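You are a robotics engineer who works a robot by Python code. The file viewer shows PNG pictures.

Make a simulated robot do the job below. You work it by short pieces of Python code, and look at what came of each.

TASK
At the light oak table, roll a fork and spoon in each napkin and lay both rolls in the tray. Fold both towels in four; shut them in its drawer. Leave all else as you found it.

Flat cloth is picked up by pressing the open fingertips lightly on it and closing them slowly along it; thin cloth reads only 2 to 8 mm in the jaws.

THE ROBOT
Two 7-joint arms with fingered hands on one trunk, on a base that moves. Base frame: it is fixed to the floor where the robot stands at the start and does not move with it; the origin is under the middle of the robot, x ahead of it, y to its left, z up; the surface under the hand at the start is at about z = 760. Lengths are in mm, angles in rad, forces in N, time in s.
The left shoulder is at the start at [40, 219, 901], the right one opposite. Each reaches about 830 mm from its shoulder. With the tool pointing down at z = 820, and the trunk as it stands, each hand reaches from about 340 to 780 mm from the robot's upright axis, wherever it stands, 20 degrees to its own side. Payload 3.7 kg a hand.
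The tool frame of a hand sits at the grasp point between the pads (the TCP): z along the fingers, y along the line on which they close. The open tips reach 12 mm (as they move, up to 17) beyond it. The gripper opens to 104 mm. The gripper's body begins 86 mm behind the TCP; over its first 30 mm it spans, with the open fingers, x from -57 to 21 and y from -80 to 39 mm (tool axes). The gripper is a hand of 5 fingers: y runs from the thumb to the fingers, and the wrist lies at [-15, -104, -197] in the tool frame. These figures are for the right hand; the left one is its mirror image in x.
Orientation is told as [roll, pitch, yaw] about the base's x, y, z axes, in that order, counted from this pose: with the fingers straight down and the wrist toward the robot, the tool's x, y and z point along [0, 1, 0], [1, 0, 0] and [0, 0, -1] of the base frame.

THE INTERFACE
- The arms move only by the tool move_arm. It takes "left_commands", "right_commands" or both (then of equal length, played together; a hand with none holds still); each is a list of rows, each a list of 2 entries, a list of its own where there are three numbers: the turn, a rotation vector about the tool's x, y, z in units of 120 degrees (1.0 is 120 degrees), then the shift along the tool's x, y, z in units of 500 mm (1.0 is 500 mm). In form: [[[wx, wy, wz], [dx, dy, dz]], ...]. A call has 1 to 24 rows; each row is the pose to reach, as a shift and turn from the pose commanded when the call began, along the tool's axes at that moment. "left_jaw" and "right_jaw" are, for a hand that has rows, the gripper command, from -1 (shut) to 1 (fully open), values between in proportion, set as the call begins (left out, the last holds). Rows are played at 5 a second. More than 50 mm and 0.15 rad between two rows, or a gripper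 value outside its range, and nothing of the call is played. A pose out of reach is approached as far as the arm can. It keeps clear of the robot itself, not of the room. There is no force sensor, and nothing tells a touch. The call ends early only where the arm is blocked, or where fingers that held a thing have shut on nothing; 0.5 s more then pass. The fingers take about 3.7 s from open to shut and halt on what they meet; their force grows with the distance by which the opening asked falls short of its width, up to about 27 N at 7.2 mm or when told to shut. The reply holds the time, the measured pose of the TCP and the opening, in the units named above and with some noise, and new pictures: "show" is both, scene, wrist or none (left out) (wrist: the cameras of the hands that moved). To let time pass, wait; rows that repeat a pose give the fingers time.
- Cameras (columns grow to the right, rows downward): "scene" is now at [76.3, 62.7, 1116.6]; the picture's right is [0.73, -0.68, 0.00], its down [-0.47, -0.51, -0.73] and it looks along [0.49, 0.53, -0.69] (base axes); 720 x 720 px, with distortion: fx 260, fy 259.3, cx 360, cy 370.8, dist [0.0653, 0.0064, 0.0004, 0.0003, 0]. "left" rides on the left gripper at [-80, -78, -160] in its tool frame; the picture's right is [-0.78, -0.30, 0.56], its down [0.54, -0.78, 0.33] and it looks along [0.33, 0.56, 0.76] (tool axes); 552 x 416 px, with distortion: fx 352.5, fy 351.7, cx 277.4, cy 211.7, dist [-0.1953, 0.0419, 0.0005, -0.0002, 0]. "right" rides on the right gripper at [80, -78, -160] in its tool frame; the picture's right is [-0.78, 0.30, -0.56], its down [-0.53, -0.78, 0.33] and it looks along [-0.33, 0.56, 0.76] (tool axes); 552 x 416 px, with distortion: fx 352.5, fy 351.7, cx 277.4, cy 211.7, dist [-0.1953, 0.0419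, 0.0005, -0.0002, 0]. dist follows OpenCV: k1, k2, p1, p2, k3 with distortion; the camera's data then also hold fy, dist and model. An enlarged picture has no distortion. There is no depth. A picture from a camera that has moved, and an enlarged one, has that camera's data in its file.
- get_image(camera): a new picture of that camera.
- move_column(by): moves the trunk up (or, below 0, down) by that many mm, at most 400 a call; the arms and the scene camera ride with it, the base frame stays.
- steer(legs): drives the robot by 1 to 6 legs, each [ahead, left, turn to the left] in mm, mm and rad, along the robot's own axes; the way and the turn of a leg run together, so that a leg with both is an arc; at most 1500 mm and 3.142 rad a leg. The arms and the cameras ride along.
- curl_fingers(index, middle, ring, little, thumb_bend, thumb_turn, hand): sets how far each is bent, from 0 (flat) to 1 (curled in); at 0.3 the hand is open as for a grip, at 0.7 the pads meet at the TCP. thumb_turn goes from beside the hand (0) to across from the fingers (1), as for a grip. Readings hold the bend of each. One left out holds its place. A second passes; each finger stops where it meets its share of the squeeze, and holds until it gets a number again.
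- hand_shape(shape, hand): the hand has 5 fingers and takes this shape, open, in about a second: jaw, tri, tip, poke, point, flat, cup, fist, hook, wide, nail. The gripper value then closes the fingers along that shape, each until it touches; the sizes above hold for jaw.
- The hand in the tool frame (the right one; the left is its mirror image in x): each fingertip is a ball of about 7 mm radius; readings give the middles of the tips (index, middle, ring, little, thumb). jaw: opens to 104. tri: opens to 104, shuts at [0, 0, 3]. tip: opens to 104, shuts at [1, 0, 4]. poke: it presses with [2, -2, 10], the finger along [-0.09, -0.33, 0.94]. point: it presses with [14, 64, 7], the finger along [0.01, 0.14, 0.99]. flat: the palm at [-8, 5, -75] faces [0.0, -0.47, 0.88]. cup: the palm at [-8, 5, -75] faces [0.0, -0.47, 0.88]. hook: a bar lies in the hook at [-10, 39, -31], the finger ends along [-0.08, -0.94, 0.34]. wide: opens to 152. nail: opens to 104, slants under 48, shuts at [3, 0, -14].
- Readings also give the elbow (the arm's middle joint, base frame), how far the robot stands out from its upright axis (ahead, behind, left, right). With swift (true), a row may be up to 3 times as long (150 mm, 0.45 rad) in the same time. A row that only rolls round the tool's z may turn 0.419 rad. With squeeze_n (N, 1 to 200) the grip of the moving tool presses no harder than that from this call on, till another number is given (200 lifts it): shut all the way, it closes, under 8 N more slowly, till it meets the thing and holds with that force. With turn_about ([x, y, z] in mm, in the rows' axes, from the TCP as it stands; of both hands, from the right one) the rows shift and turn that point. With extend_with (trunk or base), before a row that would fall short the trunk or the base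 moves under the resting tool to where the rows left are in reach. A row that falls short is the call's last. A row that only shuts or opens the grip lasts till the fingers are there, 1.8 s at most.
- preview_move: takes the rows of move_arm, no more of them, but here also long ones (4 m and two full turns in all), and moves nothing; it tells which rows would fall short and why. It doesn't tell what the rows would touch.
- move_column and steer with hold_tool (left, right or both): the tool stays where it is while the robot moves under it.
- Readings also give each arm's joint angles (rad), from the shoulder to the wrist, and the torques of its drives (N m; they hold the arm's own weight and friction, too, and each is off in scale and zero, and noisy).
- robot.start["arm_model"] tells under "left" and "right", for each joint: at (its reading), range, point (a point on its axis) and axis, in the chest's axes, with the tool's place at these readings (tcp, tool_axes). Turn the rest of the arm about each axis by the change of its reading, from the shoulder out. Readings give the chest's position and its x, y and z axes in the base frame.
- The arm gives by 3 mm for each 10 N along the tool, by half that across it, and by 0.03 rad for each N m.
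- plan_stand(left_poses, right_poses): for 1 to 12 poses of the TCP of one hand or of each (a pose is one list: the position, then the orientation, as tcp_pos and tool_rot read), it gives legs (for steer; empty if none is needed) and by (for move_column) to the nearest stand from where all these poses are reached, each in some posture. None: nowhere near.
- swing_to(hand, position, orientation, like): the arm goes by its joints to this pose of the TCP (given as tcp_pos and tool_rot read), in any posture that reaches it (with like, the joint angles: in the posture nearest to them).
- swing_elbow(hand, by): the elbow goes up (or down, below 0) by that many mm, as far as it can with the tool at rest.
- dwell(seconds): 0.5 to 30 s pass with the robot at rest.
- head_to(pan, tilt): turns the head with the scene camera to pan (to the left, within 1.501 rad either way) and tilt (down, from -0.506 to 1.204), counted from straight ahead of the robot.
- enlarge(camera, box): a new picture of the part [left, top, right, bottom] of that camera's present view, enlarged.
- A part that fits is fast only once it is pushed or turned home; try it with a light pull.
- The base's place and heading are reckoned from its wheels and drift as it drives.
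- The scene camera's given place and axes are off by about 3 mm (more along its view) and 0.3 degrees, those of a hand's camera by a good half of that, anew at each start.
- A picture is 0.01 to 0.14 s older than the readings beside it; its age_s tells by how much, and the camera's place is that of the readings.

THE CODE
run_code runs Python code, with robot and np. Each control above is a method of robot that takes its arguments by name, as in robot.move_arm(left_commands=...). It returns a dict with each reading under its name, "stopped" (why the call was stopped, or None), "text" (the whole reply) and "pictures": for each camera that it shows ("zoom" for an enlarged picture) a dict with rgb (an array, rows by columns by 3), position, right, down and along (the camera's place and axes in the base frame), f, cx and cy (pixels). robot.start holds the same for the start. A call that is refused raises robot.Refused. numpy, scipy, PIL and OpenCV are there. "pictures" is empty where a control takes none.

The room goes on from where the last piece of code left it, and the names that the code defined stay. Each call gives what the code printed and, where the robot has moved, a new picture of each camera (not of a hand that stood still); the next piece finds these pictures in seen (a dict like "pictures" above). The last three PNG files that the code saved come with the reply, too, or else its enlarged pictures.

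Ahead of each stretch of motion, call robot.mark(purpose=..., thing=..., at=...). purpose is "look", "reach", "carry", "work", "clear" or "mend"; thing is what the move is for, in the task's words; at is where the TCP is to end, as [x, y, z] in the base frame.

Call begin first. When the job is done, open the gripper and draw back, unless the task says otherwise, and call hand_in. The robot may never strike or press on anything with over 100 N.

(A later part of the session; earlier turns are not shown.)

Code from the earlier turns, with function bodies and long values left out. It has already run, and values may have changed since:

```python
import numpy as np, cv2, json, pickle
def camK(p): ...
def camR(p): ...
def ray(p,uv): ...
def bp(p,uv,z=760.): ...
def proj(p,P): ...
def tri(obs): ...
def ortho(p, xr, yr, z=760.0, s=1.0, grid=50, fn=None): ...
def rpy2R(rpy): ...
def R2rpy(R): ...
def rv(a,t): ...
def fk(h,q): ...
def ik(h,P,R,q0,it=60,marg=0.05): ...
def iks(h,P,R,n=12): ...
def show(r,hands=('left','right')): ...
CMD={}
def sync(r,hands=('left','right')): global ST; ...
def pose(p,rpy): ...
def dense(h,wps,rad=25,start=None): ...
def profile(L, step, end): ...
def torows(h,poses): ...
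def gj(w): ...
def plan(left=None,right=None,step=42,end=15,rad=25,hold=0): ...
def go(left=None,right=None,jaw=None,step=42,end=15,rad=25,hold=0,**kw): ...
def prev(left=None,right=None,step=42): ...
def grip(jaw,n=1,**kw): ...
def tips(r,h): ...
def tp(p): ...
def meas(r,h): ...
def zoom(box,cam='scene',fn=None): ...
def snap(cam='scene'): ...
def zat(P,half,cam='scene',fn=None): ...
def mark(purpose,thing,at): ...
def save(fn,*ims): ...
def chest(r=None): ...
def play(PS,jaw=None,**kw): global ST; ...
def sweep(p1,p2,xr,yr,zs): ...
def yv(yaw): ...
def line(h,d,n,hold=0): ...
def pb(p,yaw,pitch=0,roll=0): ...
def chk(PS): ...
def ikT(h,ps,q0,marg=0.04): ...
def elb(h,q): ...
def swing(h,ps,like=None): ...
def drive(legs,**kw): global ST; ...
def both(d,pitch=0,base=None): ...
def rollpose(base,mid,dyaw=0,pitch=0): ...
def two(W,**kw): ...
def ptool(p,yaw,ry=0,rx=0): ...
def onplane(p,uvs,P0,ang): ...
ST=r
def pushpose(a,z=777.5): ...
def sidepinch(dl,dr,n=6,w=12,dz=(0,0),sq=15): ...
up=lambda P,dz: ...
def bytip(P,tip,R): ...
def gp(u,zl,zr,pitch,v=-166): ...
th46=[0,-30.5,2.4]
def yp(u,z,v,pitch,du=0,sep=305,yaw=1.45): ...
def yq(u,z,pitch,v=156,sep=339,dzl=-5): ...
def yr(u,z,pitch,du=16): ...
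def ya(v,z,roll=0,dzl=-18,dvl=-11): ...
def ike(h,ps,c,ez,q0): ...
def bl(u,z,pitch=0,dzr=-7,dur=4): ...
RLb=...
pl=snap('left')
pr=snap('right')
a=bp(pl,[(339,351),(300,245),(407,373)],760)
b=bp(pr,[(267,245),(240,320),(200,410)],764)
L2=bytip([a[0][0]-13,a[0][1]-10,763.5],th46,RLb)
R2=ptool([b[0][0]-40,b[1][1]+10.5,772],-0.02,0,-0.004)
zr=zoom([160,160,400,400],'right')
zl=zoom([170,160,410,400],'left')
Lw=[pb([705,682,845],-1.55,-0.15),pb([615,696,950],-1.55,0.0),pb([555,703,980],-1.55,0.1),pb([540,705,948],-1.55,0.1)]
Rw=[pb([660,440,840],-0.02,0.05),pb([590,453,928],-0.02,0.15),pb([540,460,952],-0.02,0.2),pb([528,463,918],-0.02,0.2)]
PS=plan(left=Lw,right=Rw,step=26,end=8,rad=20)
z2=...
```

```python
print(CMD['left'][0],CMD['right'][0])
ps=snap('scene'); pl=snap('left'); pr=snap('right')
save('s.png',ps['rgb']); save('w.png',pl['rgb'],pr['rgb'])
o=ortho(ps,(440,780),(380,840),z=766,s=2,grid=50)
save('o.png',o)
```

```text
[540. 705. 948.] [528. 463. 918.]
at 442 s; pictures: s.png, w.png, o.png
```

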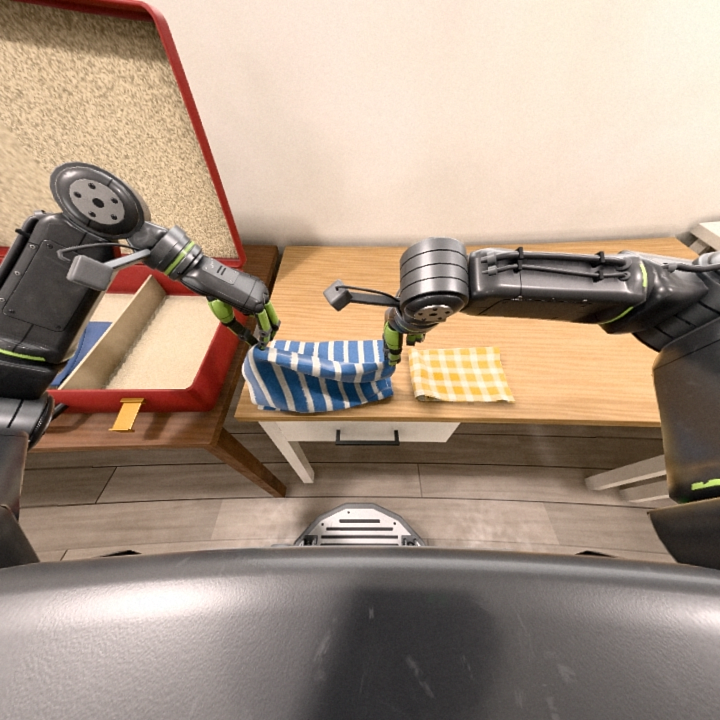

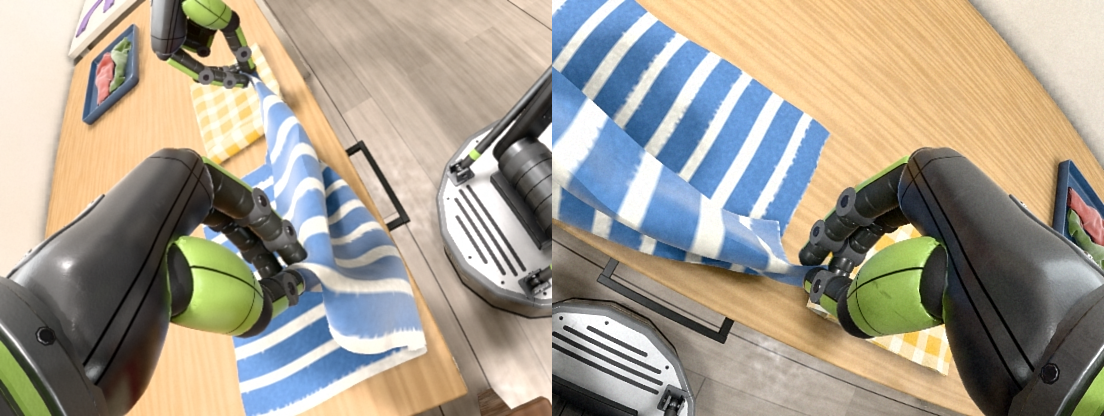

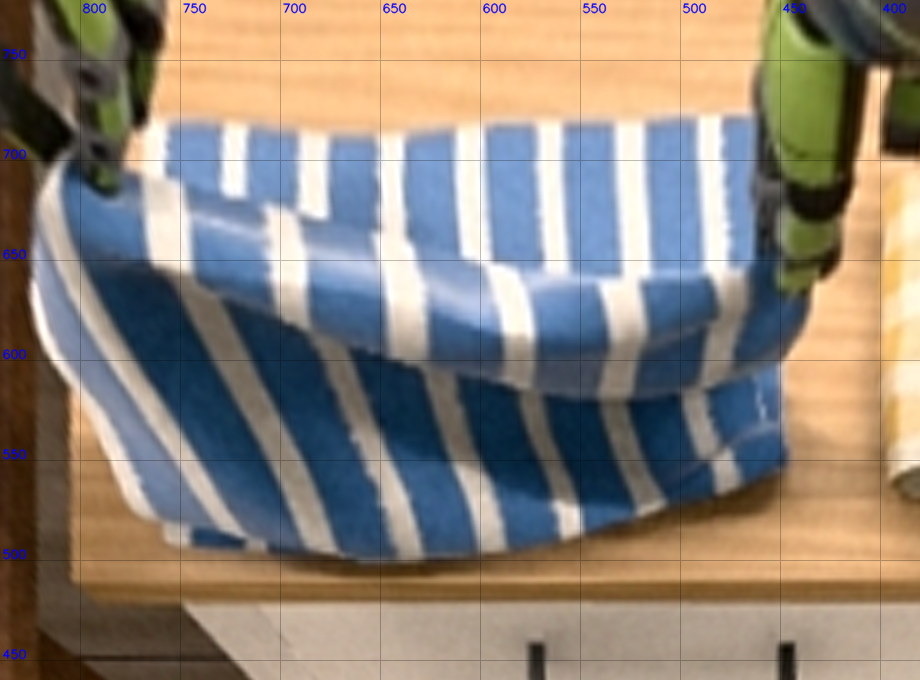

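```python
z1=zoom([330,330,420,420],'scene'); z2=zoom([0,100,300,330],'right'); z3=zoom([220,60,440,280],'left')
save('a.png',z1['rgb']); save('b.png',z2['rgb']); save('c.png',z3['rgb'])
```

```text
at 442 s; pictures: a.png, b.png, c.png
```

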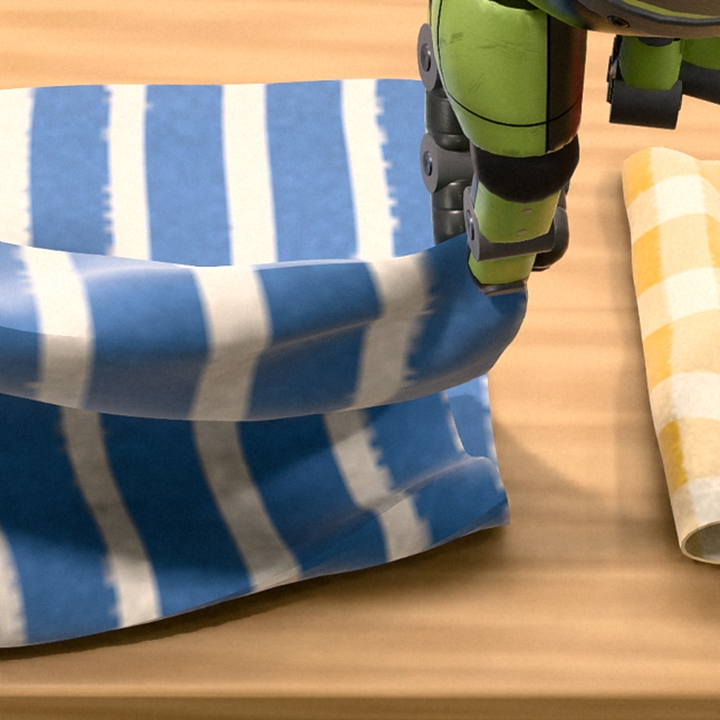

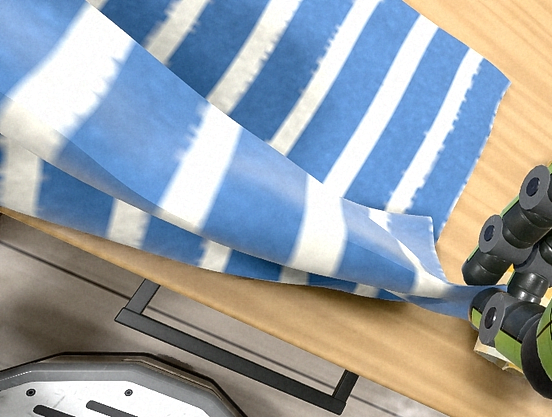

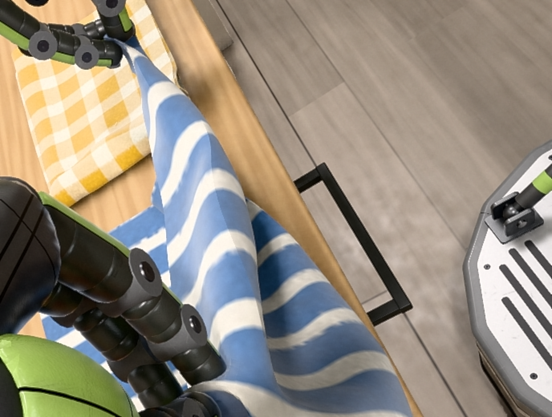

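```python
PS=two([{'left':pb([495,705,962],-1.55,0.1),'right':pb([482,463,946],-0.02,0.0)}],step=25,end=10)
print(chk(PS))
print(chest())
```

```text
True
(array([ 140.88,  522.45, 1101.2 ]), array([[ 1.  , -0.01,  0.  ],
       [ 0.01,  1.  ,  0.  ],
       [-0.  , -0.  ,  1.  ]]))
at 442 s; pictures: scene
```

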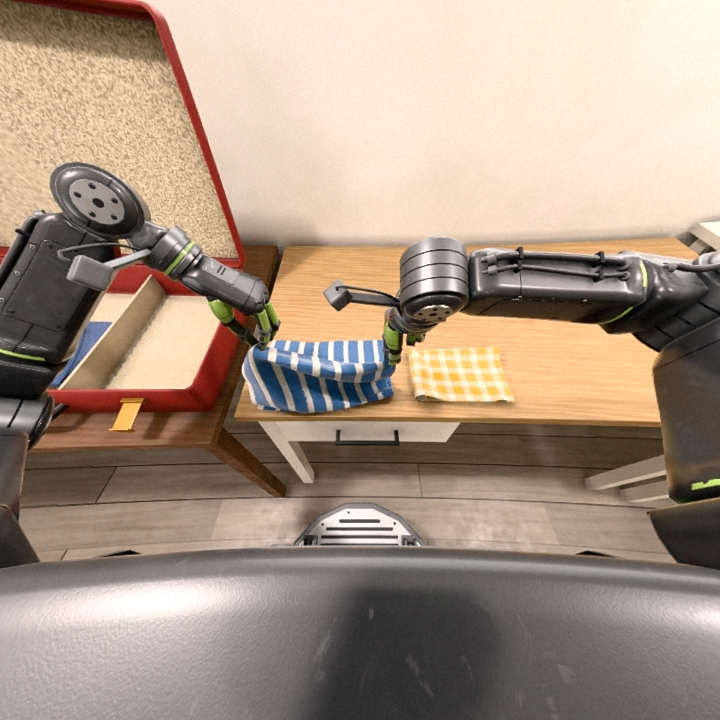

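```python
mark('work','blue towel',[482,463,946])
r=play(PS)
print(r['stopped'],meas(r,'left')[0],meas(r,'right')[0])
ps=snap('scene')
o=ortho(ps,(440,780),(380,840),z=766,s=2,grid=50)
save('o.png',o)
```

```text
left at [494.84 704.44 960.8 ] err [-0.16 -0.56 -1.2 ] rpy [-0.1   0.   -1.55] rerr [-2. -1.  0.] w 3.9 q [ 0.95  0.89 -0.55  2.02  1.86 -1.68 -0.48] elb [354.41 982.05 992.9 ]
right at [481.92 463.69 946.1 ] err [-0.08  0.69  0.1 ] rpy [ 0.    0.   -0.02] rerr [ 2. -0.  1.] w 1.1 q [ 1.76  0.5  -1.54  2.44  1.16 -1.76  1.92] elb [ 464.09  168.79 1154.  ]
None [494.84 704.44 960.8 ] [481.92 463.69 946.1 ]
at 443 s; pictures: scene, right, left, o.png
```

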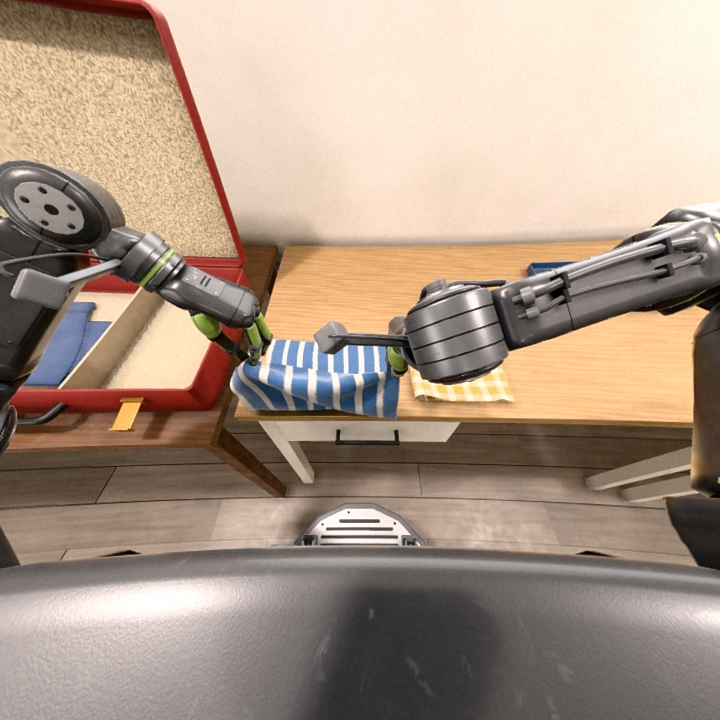

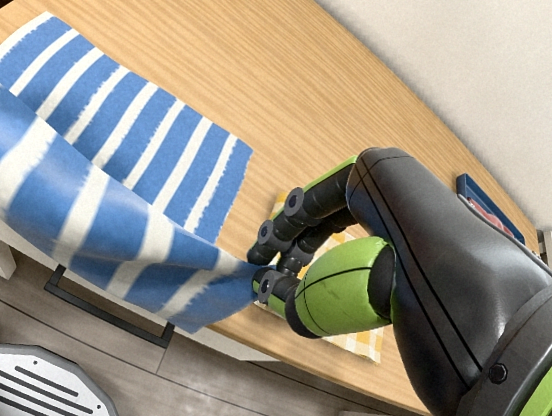

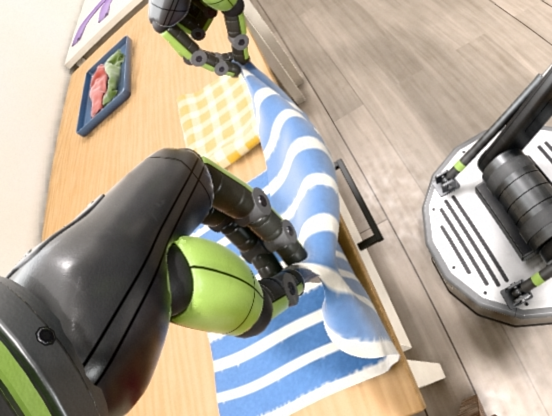

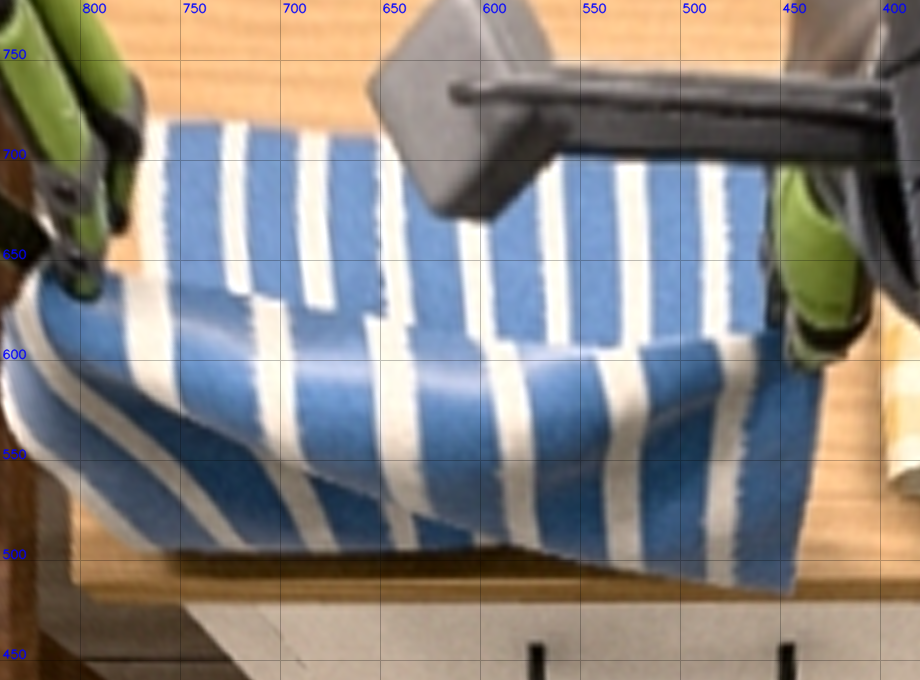

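```python
mark('work','blue towel',[650,464,825])
PS=two([{'left':pb([590,706,935],-1.55,0.1),'right':pb([570,464,912],-0.02,0.15)},
        {'left':pb([660,706,868],-1.55,0.1),'right':pb([630,464,852],-0.02,0.3)},
        {'left':pb([688,706,815],-1.55,0.1),'right':pb([655,464,815],-0.02,0.3)}],step=30,end=10)
print(chk(PS))
r=play(PS)
ps=snap('scene')
o=ortho(ps,(440,780),(380,840),z=766,s=2,grid=50)
save('o.png',o)
```

```text
True
left at [687.79 705.63 814.2 ] err [-0.21 -0.37 -0.8 ] rpy [-0.1   0.   -1.55] rerr [-0.  0. -2.] w 2.5 q [ 1.06  0.48 -0.76  1.02  1.53 -1.61 -1.16] elb [434.62 876.93 972.2 ]
right at [654.65 464.69 814.5 ] err [-0.35  0.69 -0.5 ] rpy [-0.01  0.3  -0.02] rerr [-4.  0.  4.] w 0.0 q [ 1.5   0.42 -1.67  1.57  1.17 -1.32  1.24] elb [ 477.55  193.35 1075.9 ]
at 446 s; pictures: scene, right, left, o.png
```

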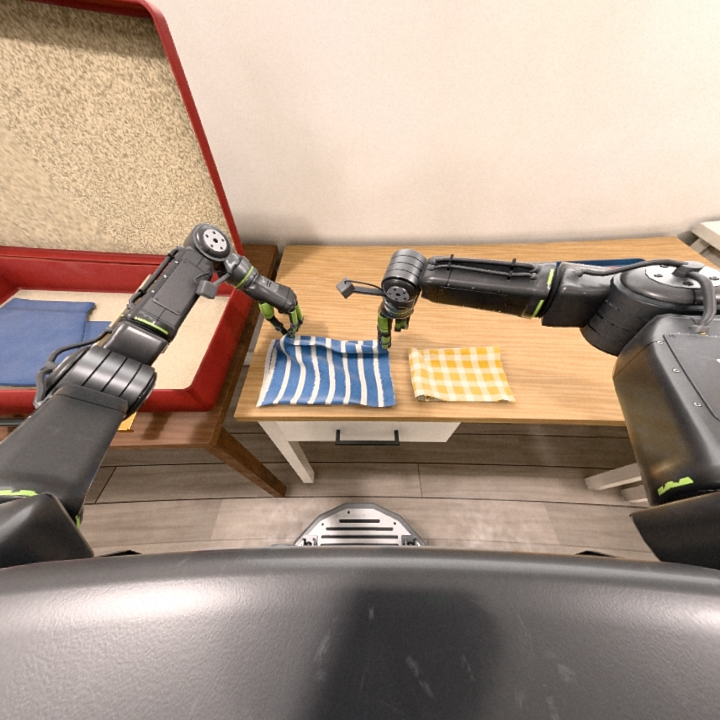

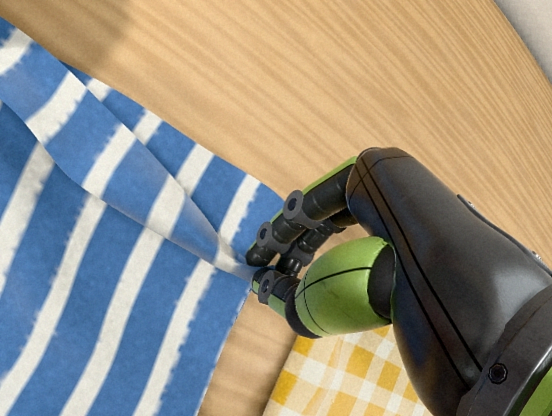

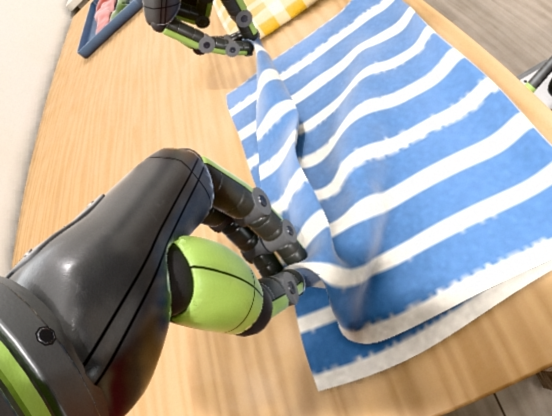

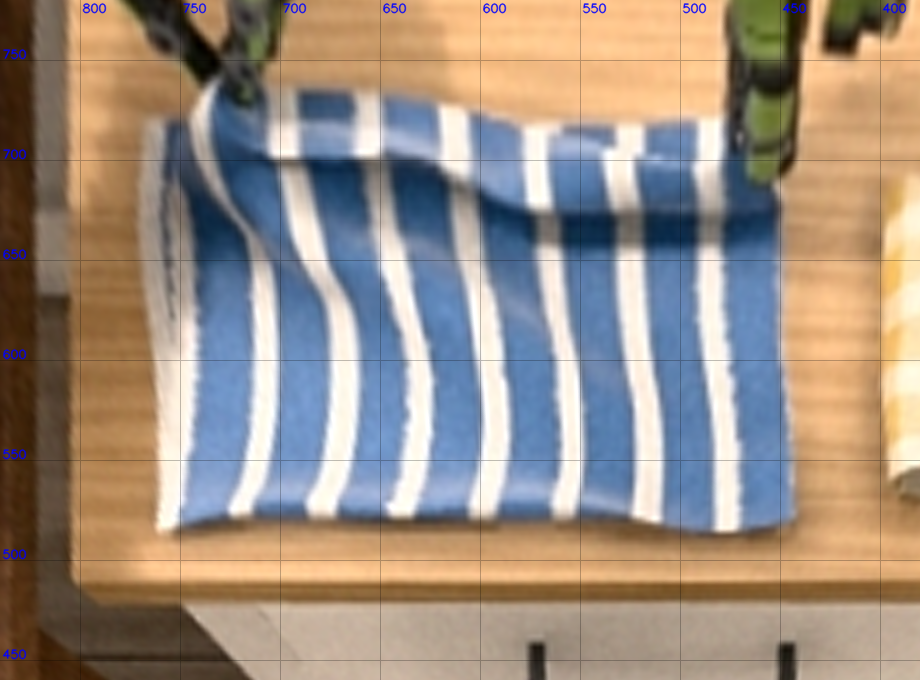

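```python
z1=zoom([255,300,405,420],'scene'); z2=zoom([100,110,340,330],'right'); z3=zoom([200,20,440,400],'left')
save('a.png',z1['rgb']); save('b.png',z2['rgb']); save('c.png',z3['rgb'])
```

```text
at 446 s; pictures: a.png, b.png, c.png
```

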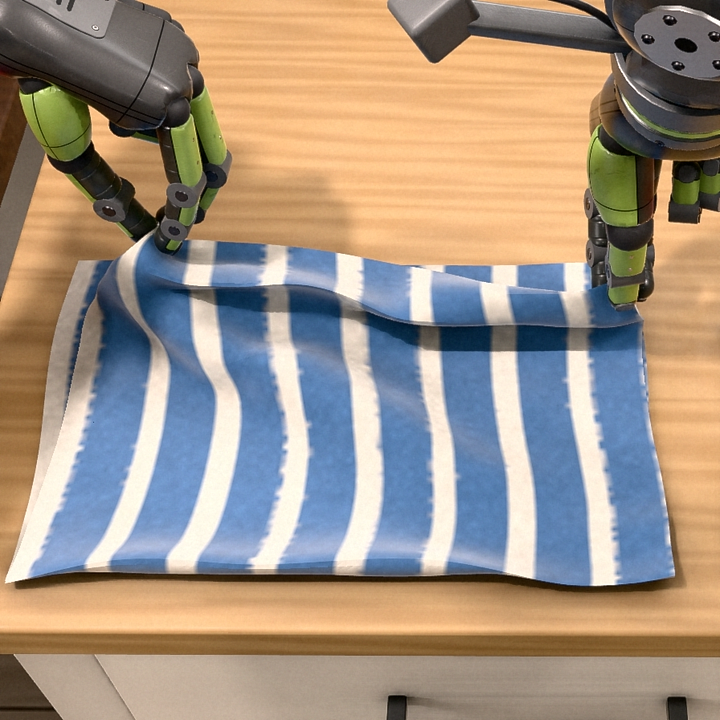

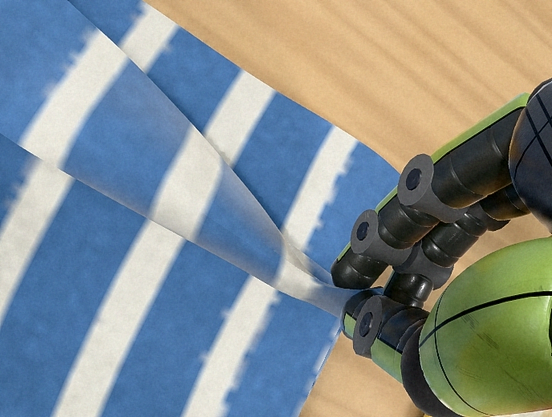

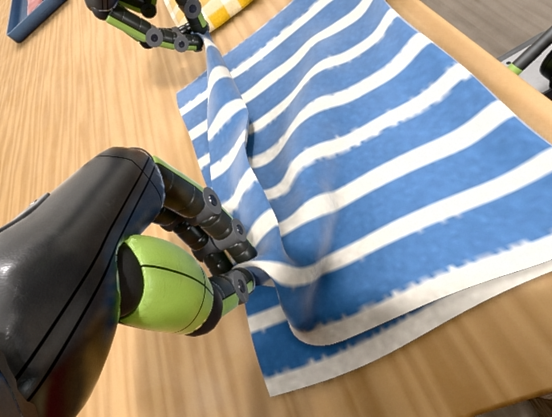

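```python
z3=zoom([205,10,315,130],'left'); z2=zoom([200,210,290,300],'right'); z1=zoom([365,320,405,360],'scene')
save('a.png',z1['rgb']); save('b.png',z2['rgb']); save('c.png',z3['rgb'])
print(tips(ST,'right'))
```

```text
[[660.37 474.45 808.39]
 [657.37 456.02 811.29]
 [670.41 440.36 877.68]
 [670.06 427.92 883.71]
 [650.55 466.65 813.98]]
at 446 s; pictures: a.png, b.png, c.png
```

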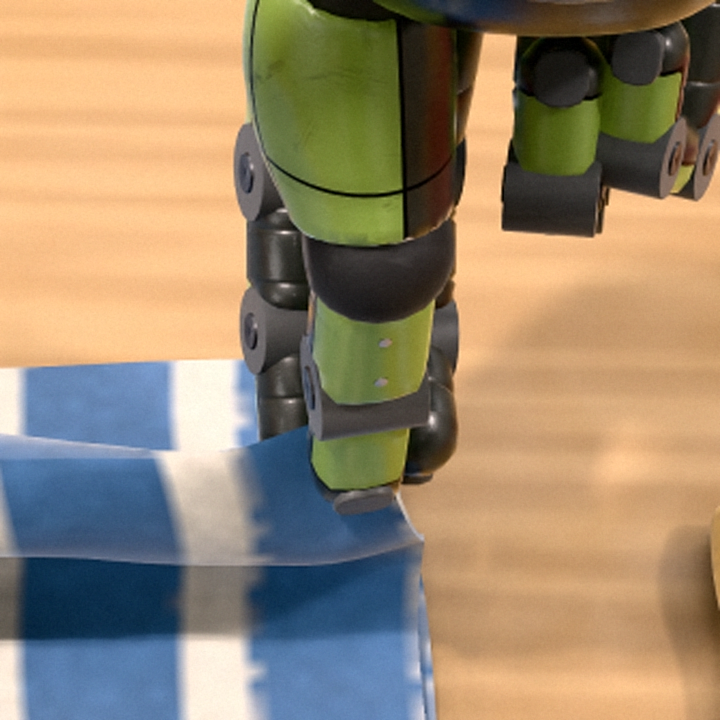

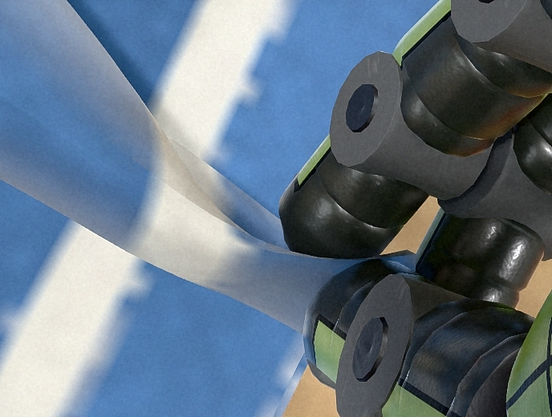

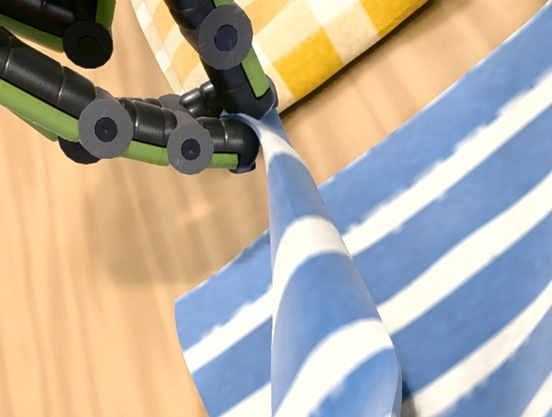

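```python
def strip(path,Ltot,lb=25.,mu=0.6,ds=12.,ub=720.,T=5.0,dt=2e-4,rec=12):
    # strip from bottom far edge (node 0) to pinch (last node); mm units, unit mass per node
    n=int(round(Ltot/ds)); ds=Ltot/n; g=9810.
    P=np.array(path,float); seg=np.r_[0,np.cumsum(np.linalg.norm(np.diff(P,axis=0),axis=1))]
    # init: flat then straight to the hand
    best=None
    for uf in np.arange(380,700,1.):
        e=abs(ub-uf+np.hypot(P[0,0]-uf,P[0,1])-Ltot)
        if best is None or e<best[0]: best=(e,uf)
    uf=best[1]; s=np.arange(n+1)*ds; X=np.zeros((n+1,2))
    for i,si in enumerate(s):
        if si<=ub-uf: X[i]=[ub-si,0]
        else:
            t=(si-(ub-uf))/(Ltot-(ub-uf)); X[i]=np.array([uf,0])*(1-t)+P[0]*t
    V=np.zeros_like(X); B=g/ds*lb**3; kb=B/ds; ks=6e6; th=3.
    N=int(T/dt); out=[]; n0=int(0.6/dt); n1=N-int(0.5/dt); idx=np.arange(n+1)
    for k in range(N):
        a=np.clip((k-n0)/(n1-n0),0,1)*seg[-1]; H=np.array([np.interp(a,seg,P[:,0]),np.interp(a,seg,P[:,1])])
        D=X[1:]-X[:-1]; l=np.hypot(D[:,0],D[:,1]); t=D/l[:,None]
        f=(ks*(l-ds))[:,None]*t; F=np.zeros_like(X); F[:-1]+=f; F[1:]-=f
        ang=np.arctan2(t[:-1,0]*t[1:,1]-t[:-1,1]*t[1:,0],(t[:-1]*t[1:]).sum(1)); nr=np.c_[-t[:,1],t[:,0]]/l[:,None]
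        m=kb*ang[:,None]; F[:-2]-=m*nr[:-1]; F[1:-1]+=m*(nr[:-1]+nr[1:]); F[2:]-=m*nr[1:]
        F[:,1]-=g; V+=dt*F; V*=1-12*dt
        i0=np.argmin(X[:,0]); fl=np.where(idx>i0+1,th,0.)
        zn=X[:,1]+dt*V[:,1]; c=zn<fl; dv=np.where(c,np.minimum((fl-zn)/dt,np.maximum(-V[:,1],0)+5),0); V[:,1]+=dv
        V[:,0]-=np.sign(V[:,0])*np.minimum(abs(V[:,0]),mu*dv)
        X+=dt*V; X[-1]=H; V[-1]=0
        if k>=n0 and (k-n0)%((N-n0)//rec)==0: out.append(X.copy())
    out.append(X.copy()); return out
import time; t0=time.time()
A=strip([(500,204),(595,177),(665,110),(693,57)],450); print(time.time()-t0,[round(x[:,0].min()) for x in A],A[-1][0])
Bq=strip([(500,204),(600,125),(660,65),(706,12)],450); print([round(x[:,0].min()) for x in Bq],Bq[-1][0])
Cq=strip([(500,204),(600,145),(665,80),(706,12)],450); print([round(x[:,0].min()) for x in Cq],Cq[-1][0])
import cv2
def drawS(S):
    im=np.full((480,640,3),255,np.uint8)
    for X in S: cv2.polylines(im,[np.c_[(X[:,0]-440)*2,460-X[:,1]*2].astype(np.int32)],False,(0,0,200),1)
    return im
save('sim.png',drawS(A),drawS(Bq),drawS(Cq))
```

```text
1.3804717063903809 [465, 466, 469, 475, 484, 491, 502, 509, 509, 509, 509, 509, 509, 509] [717.61   0.  ]
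[465, 459, 458, 460, 466, 480, 486, 486, 486, 487, 492, 495, 495, 495] [717.61   0.  ]
[465, 462, 462, 466, 474, 486, 495, 496, 496, 496, 496, 495, 495, 495] [717.61   0.  ]
at 446 s; pictures: sim.png
```

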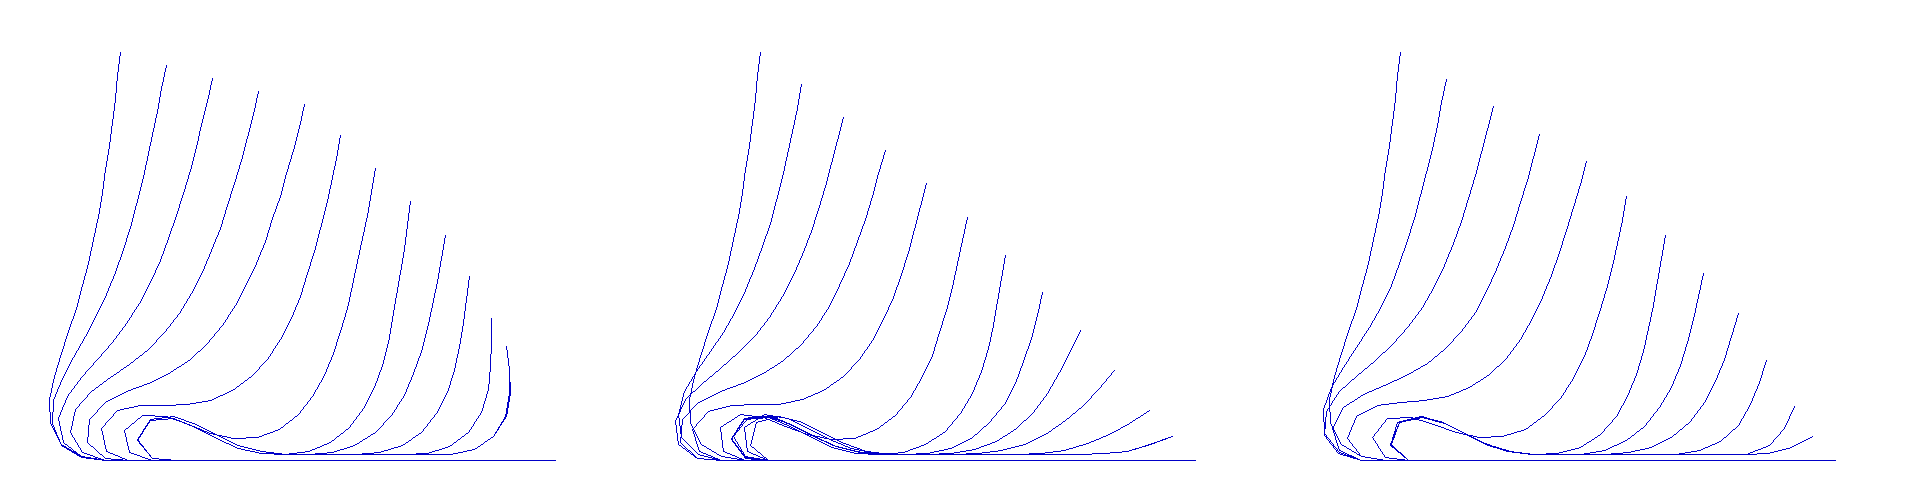

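```python
h=[(500,204),(595,177),(665,110),(693,57)]
S=[]
for new in ([(600,150),(550,185),(590,125),(660,62),(706,12)],[(620,130),(570,160),(590,120),(660,60),(706,12)],[(630,120),(585,140),(600,105),(660,55),(706,12)]):
    A=strip(h+new,445,T=9,rec=22); print([round(x[:,0].min()) for x in A],A[-1][0]); S.append(drawS(A[8:]))
save('sim.png',*S)
h=[(483,182),(571,148),(631,88),(656,51)]
for new in ([(590,120),(545,150),(575,105),(630,55),(672,12)],[(600,105),(560,125),(575,90),(630,50),(672,12)]):
    A=strip(h+new,414,T=9,rec=22); print([round(x[:,0].min()) for x in A],A[-1][0])
```

```text
[471, 473, 478, 487, 495, 510, 513, 513, 514, 513, 513, 514, 513, 506, 479, 468, 474, 486, 486, 490, 494, 499, 499, 499] [720.57   0.  ]
[471, 472, 477, 485, 494, 505, 514, 514, 514, 514, 514, 514, 514, 514, 511, 506, 506, 506, 506, 506, 506, 506, 506, 506] [720.57   0.  ]
[471, 472, 476, 483, 491, 498, 513, 514, 514, 514, 514, 514, 514, 515, 515, 514, 514, 514, 514, 514, 514, 514, 514, 514] [720.57   0.  ]
[473, 472, 473, 478, 482, 489, 502, 504, 504, 504, 504, 504, 504, 494, 471, 468, 470, 484, 489, 490, 492, 497, 497, 497] [719.88   0.  ]
[473, 472, 473, 476, 481, 485, 493, 504, 504, 504, 504, 504, 504, 504, 501, 485, 480, 480, 483, 489, 492, 497, 497, 497] [719.88   0.  ]
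at 446 s; pictures: sim.png
```

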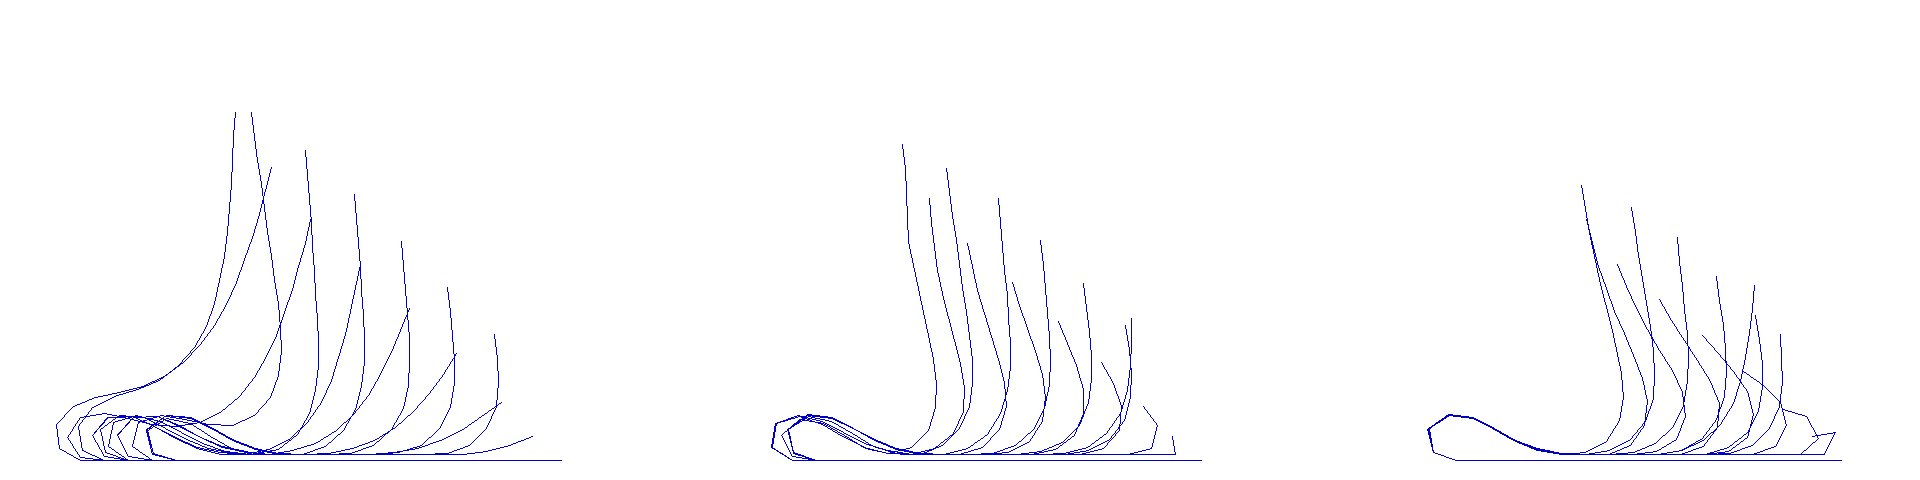

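```python
mark('mend','blue towel',[600,464,855])
PS=two([{'left':pb([600,706,905],-1.55,0.1),'right':pb([590,464,885],-0.02,0.3)},
        {'left':pb([520,706,952],-1.55,0.1),'right':pb([518,464,932],-0.02,0.22)},
        {'left':pb([570,706,892],-1.55,0.1),'right':pb([560,464,885],-0.02,0.45)},
        {'left':pb([620,706,846],-1.55,0.1),'right':pb([600,464,850],-0.02,0.65)}],step=30,end=10,rad=12)
print(chk(PS))
r=play(PS)
ps=snap('scene')
o=ortho(ps,(440,780),(380,840),z=766,s=2,grid=50)
save('o.png',o)
```

```text
True
left at [620.32 704.83 845.1 ] err [ 0.32 -1.17 -0.9 ] rpy [-0.1   0.   -1.55] rerr [-2. -0. -2.] w 0.0 q [ 0.93  0.65 -0.7   1.46  1.6  -1.62 -0.92] elb [393.86 925.19 956.8 ]
right at [599.84 464.14 850.3 ] err [-0.16  0.14  0.3 ] rpy [-0.02  0.65 -0.03] rerr [-3. -1.  1.] w 0.0 q [ 1.51  0.4  -1.57  1.48  1.52 -1.55  1.11] elb [ 480.64  200.9  1081.9 ]
at 450 s; pictures: scene, right, left, o.png
```

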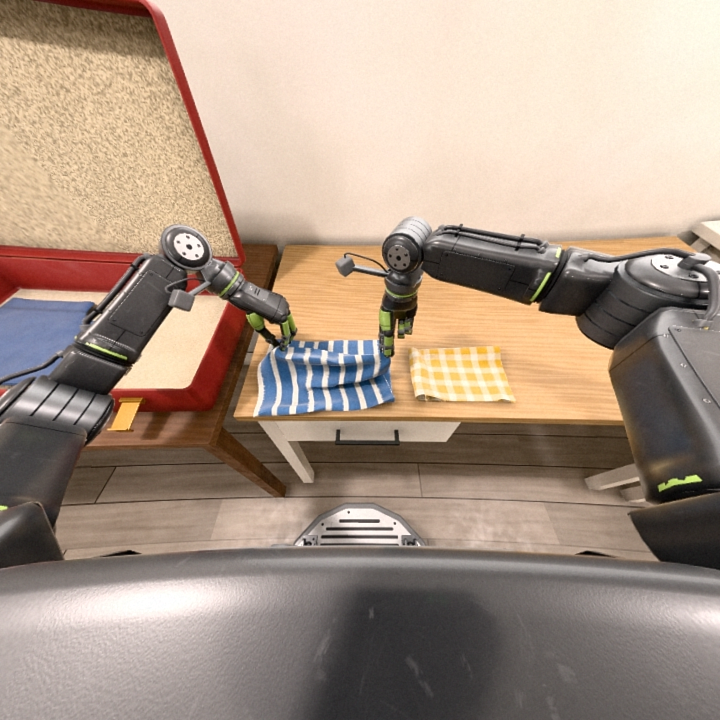

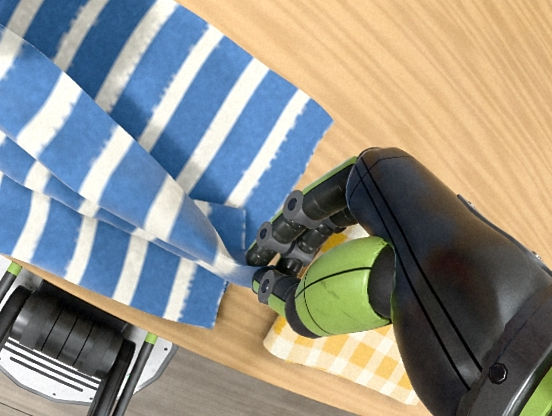

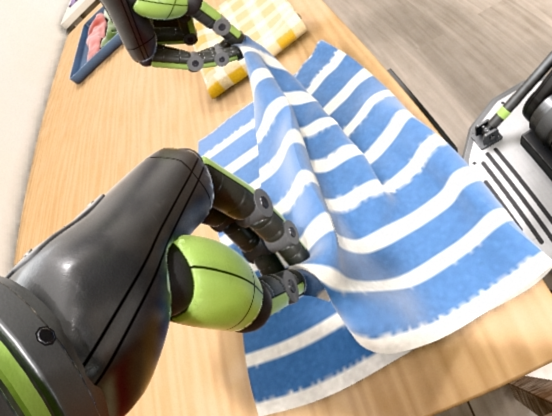

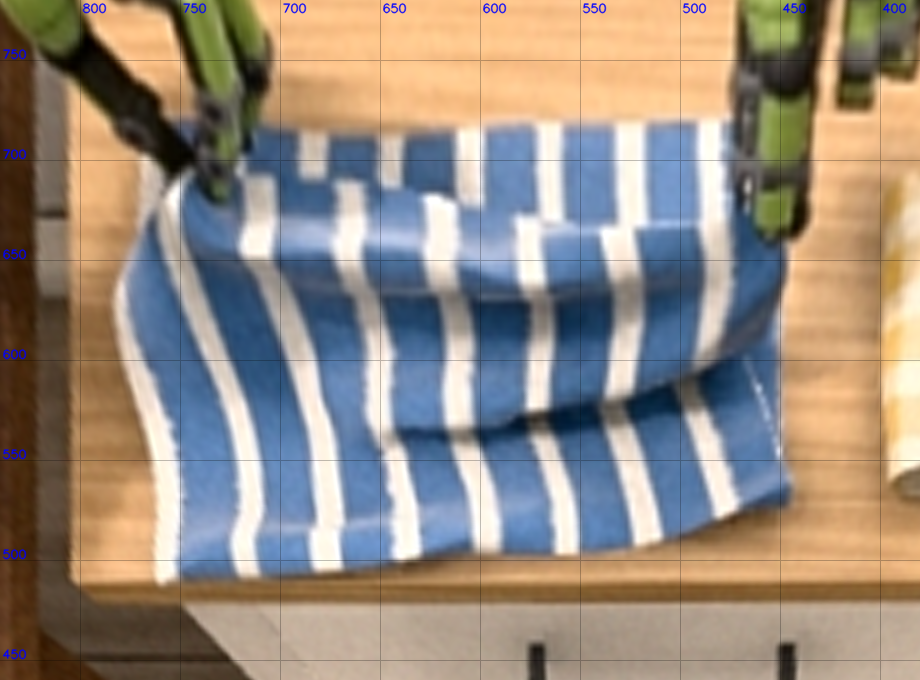

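```python
print(CMD['left'][0],CMD['right'][0])
z1=zoom([320,330,410,420],'scene'); z2=zoom([120,150,320,350],'right'); z3=zoom([190,10,400,200],'left')
save('a.png',z1['rgb']); save('b.png',z2['rgb']); save('c.png',z3['rgb'])
pr=snap('right')
for z in (850,840,830,820,810,800,790): print(z,bp(pr,(245,208),z))
print(tips(ST,'right'))
print(bp(pr,(333,120),763),bp(pr,(213,327),765))
```

```text
[620. 706. 846.] [600. 464. 850.]
850 [624.39 497.5  850.  ]
840 [623.72 494.69 840.  ]
830 [623.04 491.88 830.  ]
820 [622.36 489.07 820.  ]
810 [621.69 486.26 810.  ]
800 [621.01 483.46 800.  ]
790 [620.33 480.65 790.  ]
[[603.16 473.88 842.59]
 [601.27 455.46 846.36]
 [636.17 439.72 904.3 ]
 [637.86 427.28 910.1 ]
 [595.81 466.11 851.21]]
[715.3  454.11 763.  ] [521.33 439.93 765.  ]
at 450 s; pictures: a.png, b.png, c.png
```

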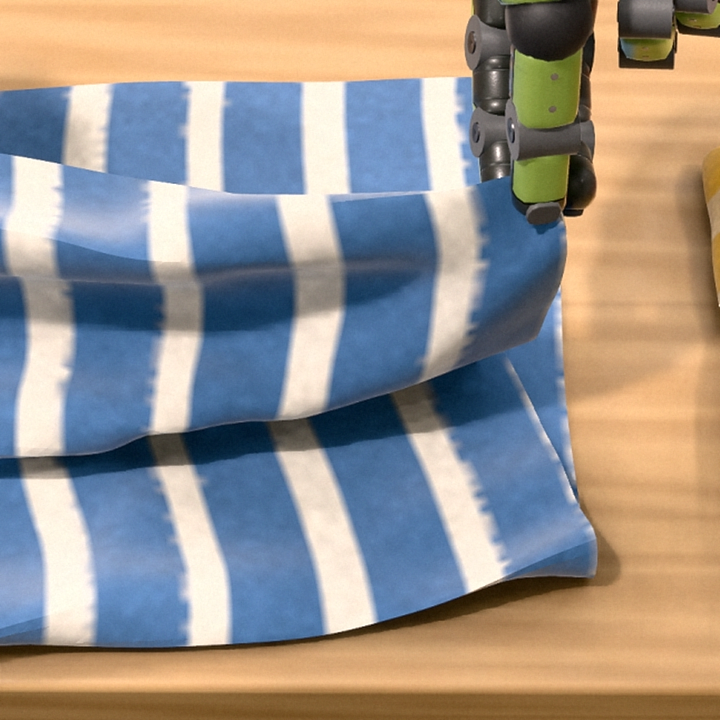

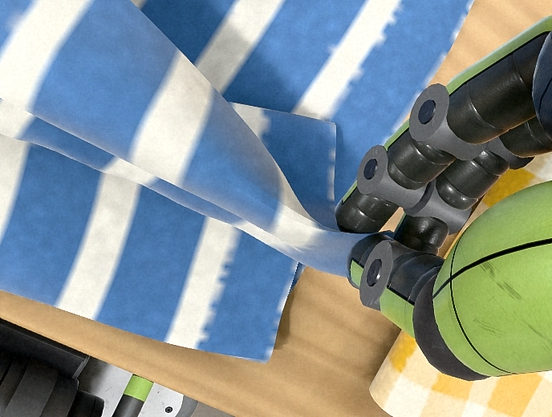

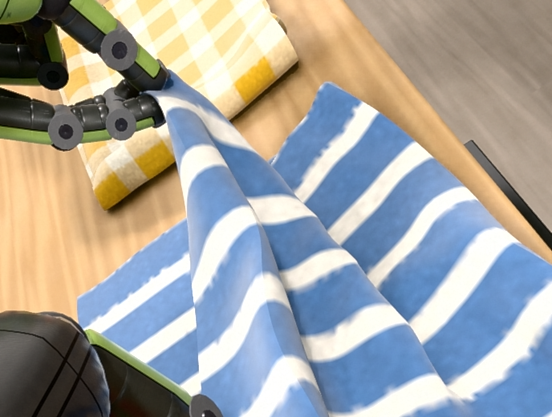

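```python
print(tri([(z1,(303,196)),(z2,(205,84))]))
print(tri([(z1,(303,196)),(z3,(180,165))]))
print(tri([(z2,(205,84)),(z3,(180,165))]))
print(tri([(z1,(455,190)),(z2,(283,180))]))
print(tri([(z1,(168,184)),(z3,(190,255))]))
z4=zoom([0,0,300,300],'right'); z5=zoom([195,225,275,305],'right'); z6=zoom([225,25,305,105],'left')
save('a.png',z4['rgb']); save('b.png',z5['rgb']); save('c.png',z6['rgb'])
```

```text
(array([612.11, 529.09, 833.3 ]), [0.6511812318017852, 0.651181231801633])
(array([597.85, 530.55, 845.39]), [3.5338567019604032, 3.533856701960461])
(array([604.44, 526.56, 837.2 ]), [8.437259828744564, 8.437259828744619])
(array([603.3 , 492.5 , 844.43]), [5.8463128095909465, 5.846312809590787])
(array([609.75, 569.29, 836.45]), [3.1673058051483625, 3.1673058051483793])
at 450 s; pictures: a.png, b.png, c.png
```

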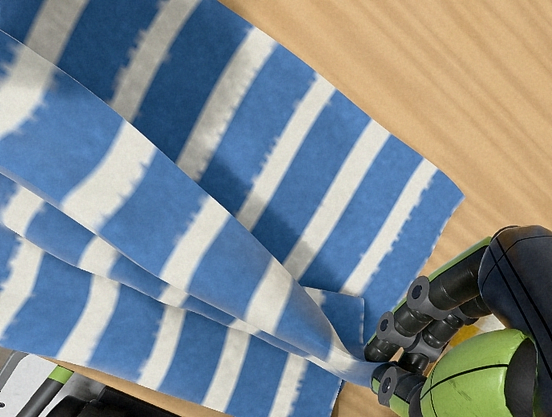

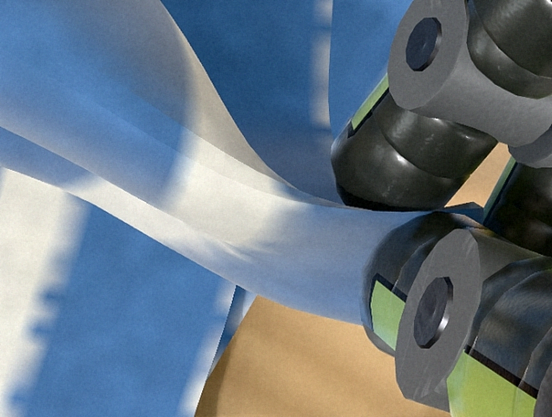

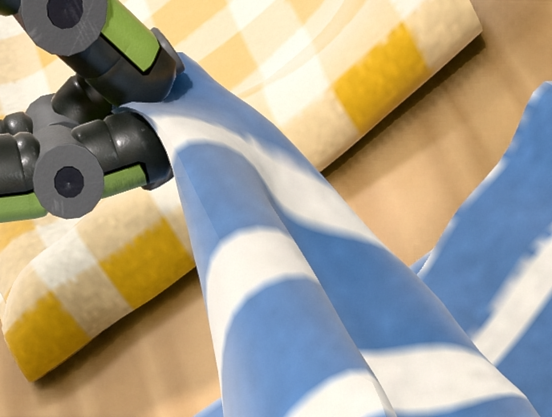

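```python
pl=snap('left'); ps=snap('scene')
def ray_tool(px):
    K=np.array([[352.5,0,277.4],[0,351.7,211.7],[0,0,1]]); d=np.array([-0.1953,0.0419,0.0005,-0.0002,0])
    x,y=cv2.undistortPoints(np.array([[px]],float),K,d)[0,0]
    return x*np.array([-0.78,0.30,-0.56])+y*np.array([-0.53,-0.78,0.33])+np.array([-0.33,0.56,0.76])
p,R=pb([528,463,918],-0.02,0.2); c=p+R@np.array([80,-78,-160.]); d=R@ray_tool((235,217))
for z in (900,880,860,800,775): print(z,(c+d*(z-c[2])/d[2]).round())
im=pl['rgb'].copy()
for z in (840,820,800,780):
    P=bp(pr,(245,208),z); q=proj(pl,P); print(z,P.round(),q,proj(ps,P))
    cv2.circle(im,tuple(int(round(v)) for v in np.ravel(q)[:2]),2,(255,0,0),-1)
save('a.png',cv2.resize(im[20:200,180:400],None,fx=4,fy=4))
```

```text
900 [554. 492. 900.]
880 [561. 486. 880.]
860 [568. 481. 860.]
800 [590. 464. 800.]
775 [599. 457. 775.]
840 [624. 495. 840.] [217.39  75.35] [373.1  348.78]
820 [622. 489. 820.] [229.72  84.78] [375.14 354.7 ]
800 [621. 483. 800.] [240.91  93.4 ] [377.07 360.33]
780 [620. 478. 780.] [251.09 101.3 ] [378.92 365.69]
at 450 s; pictures: a.png
```

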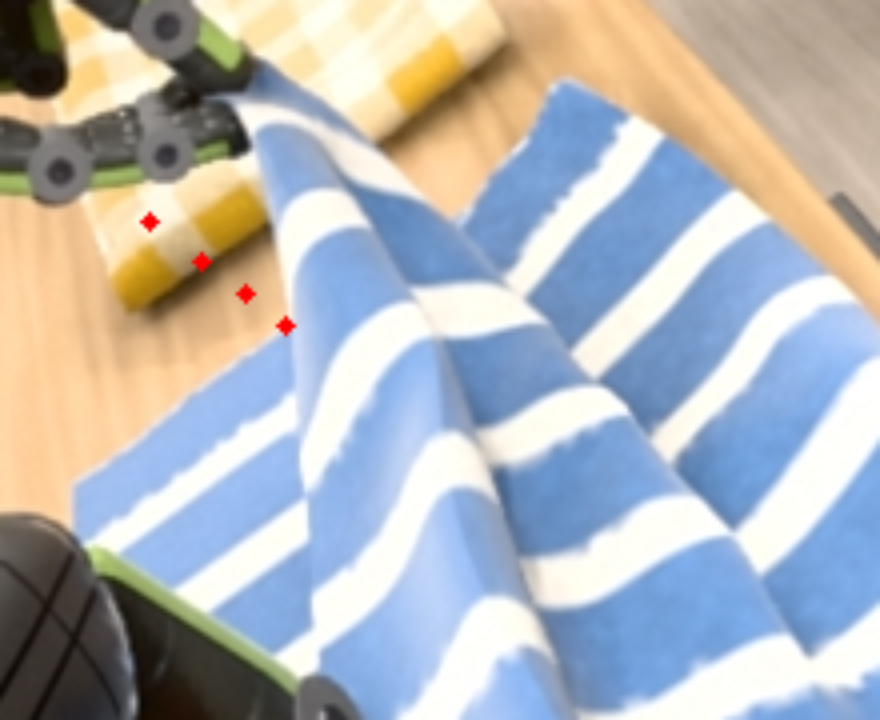

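```python
mark('mend','blue towel',[478,463,948])
PS=two([{'left':pb([570,706,905],-1.55,0.1),'right':pb([545,464,915],-0.02,0.35)},
        {'left':pb([510,706,955],-1.55,0.1),'right':pb([476,463,948],-0.02,0.0)}],step=30,end=10,rad=20)
print(chk(PS))
r=play(PS)
ps=snap('scene')
o=ortho(ps,(440,780),(380,840),z=766,s=2,grid=50)
save('o.png',o)
```

```text
True
left at [509.29 705.94 954.9 ] err [-0.71 -0.06 -0.1 ] rpy [-0.1   0.   -1.55] rerr [-2. -2.  0.] w 0.0 q [ 0.94  0.85 -0.55  1.97  1.83 -1.7  -0.51] elb [360.51 975.23 987.9 ]
right at [475.97 463.72 948.1 ] err [-0.03  0.72  0.1 ] rpy [ 0.    0.   -0.02] rerr [ 4.  5. -3.] w 0.0 q [ 1.78  0.5  -1.55  2.45  1.19 -1.75  1.95] elb [ 463.47  170.8  1162.8 ]
at 452 s; pictures: scene, right, left, o.png
```

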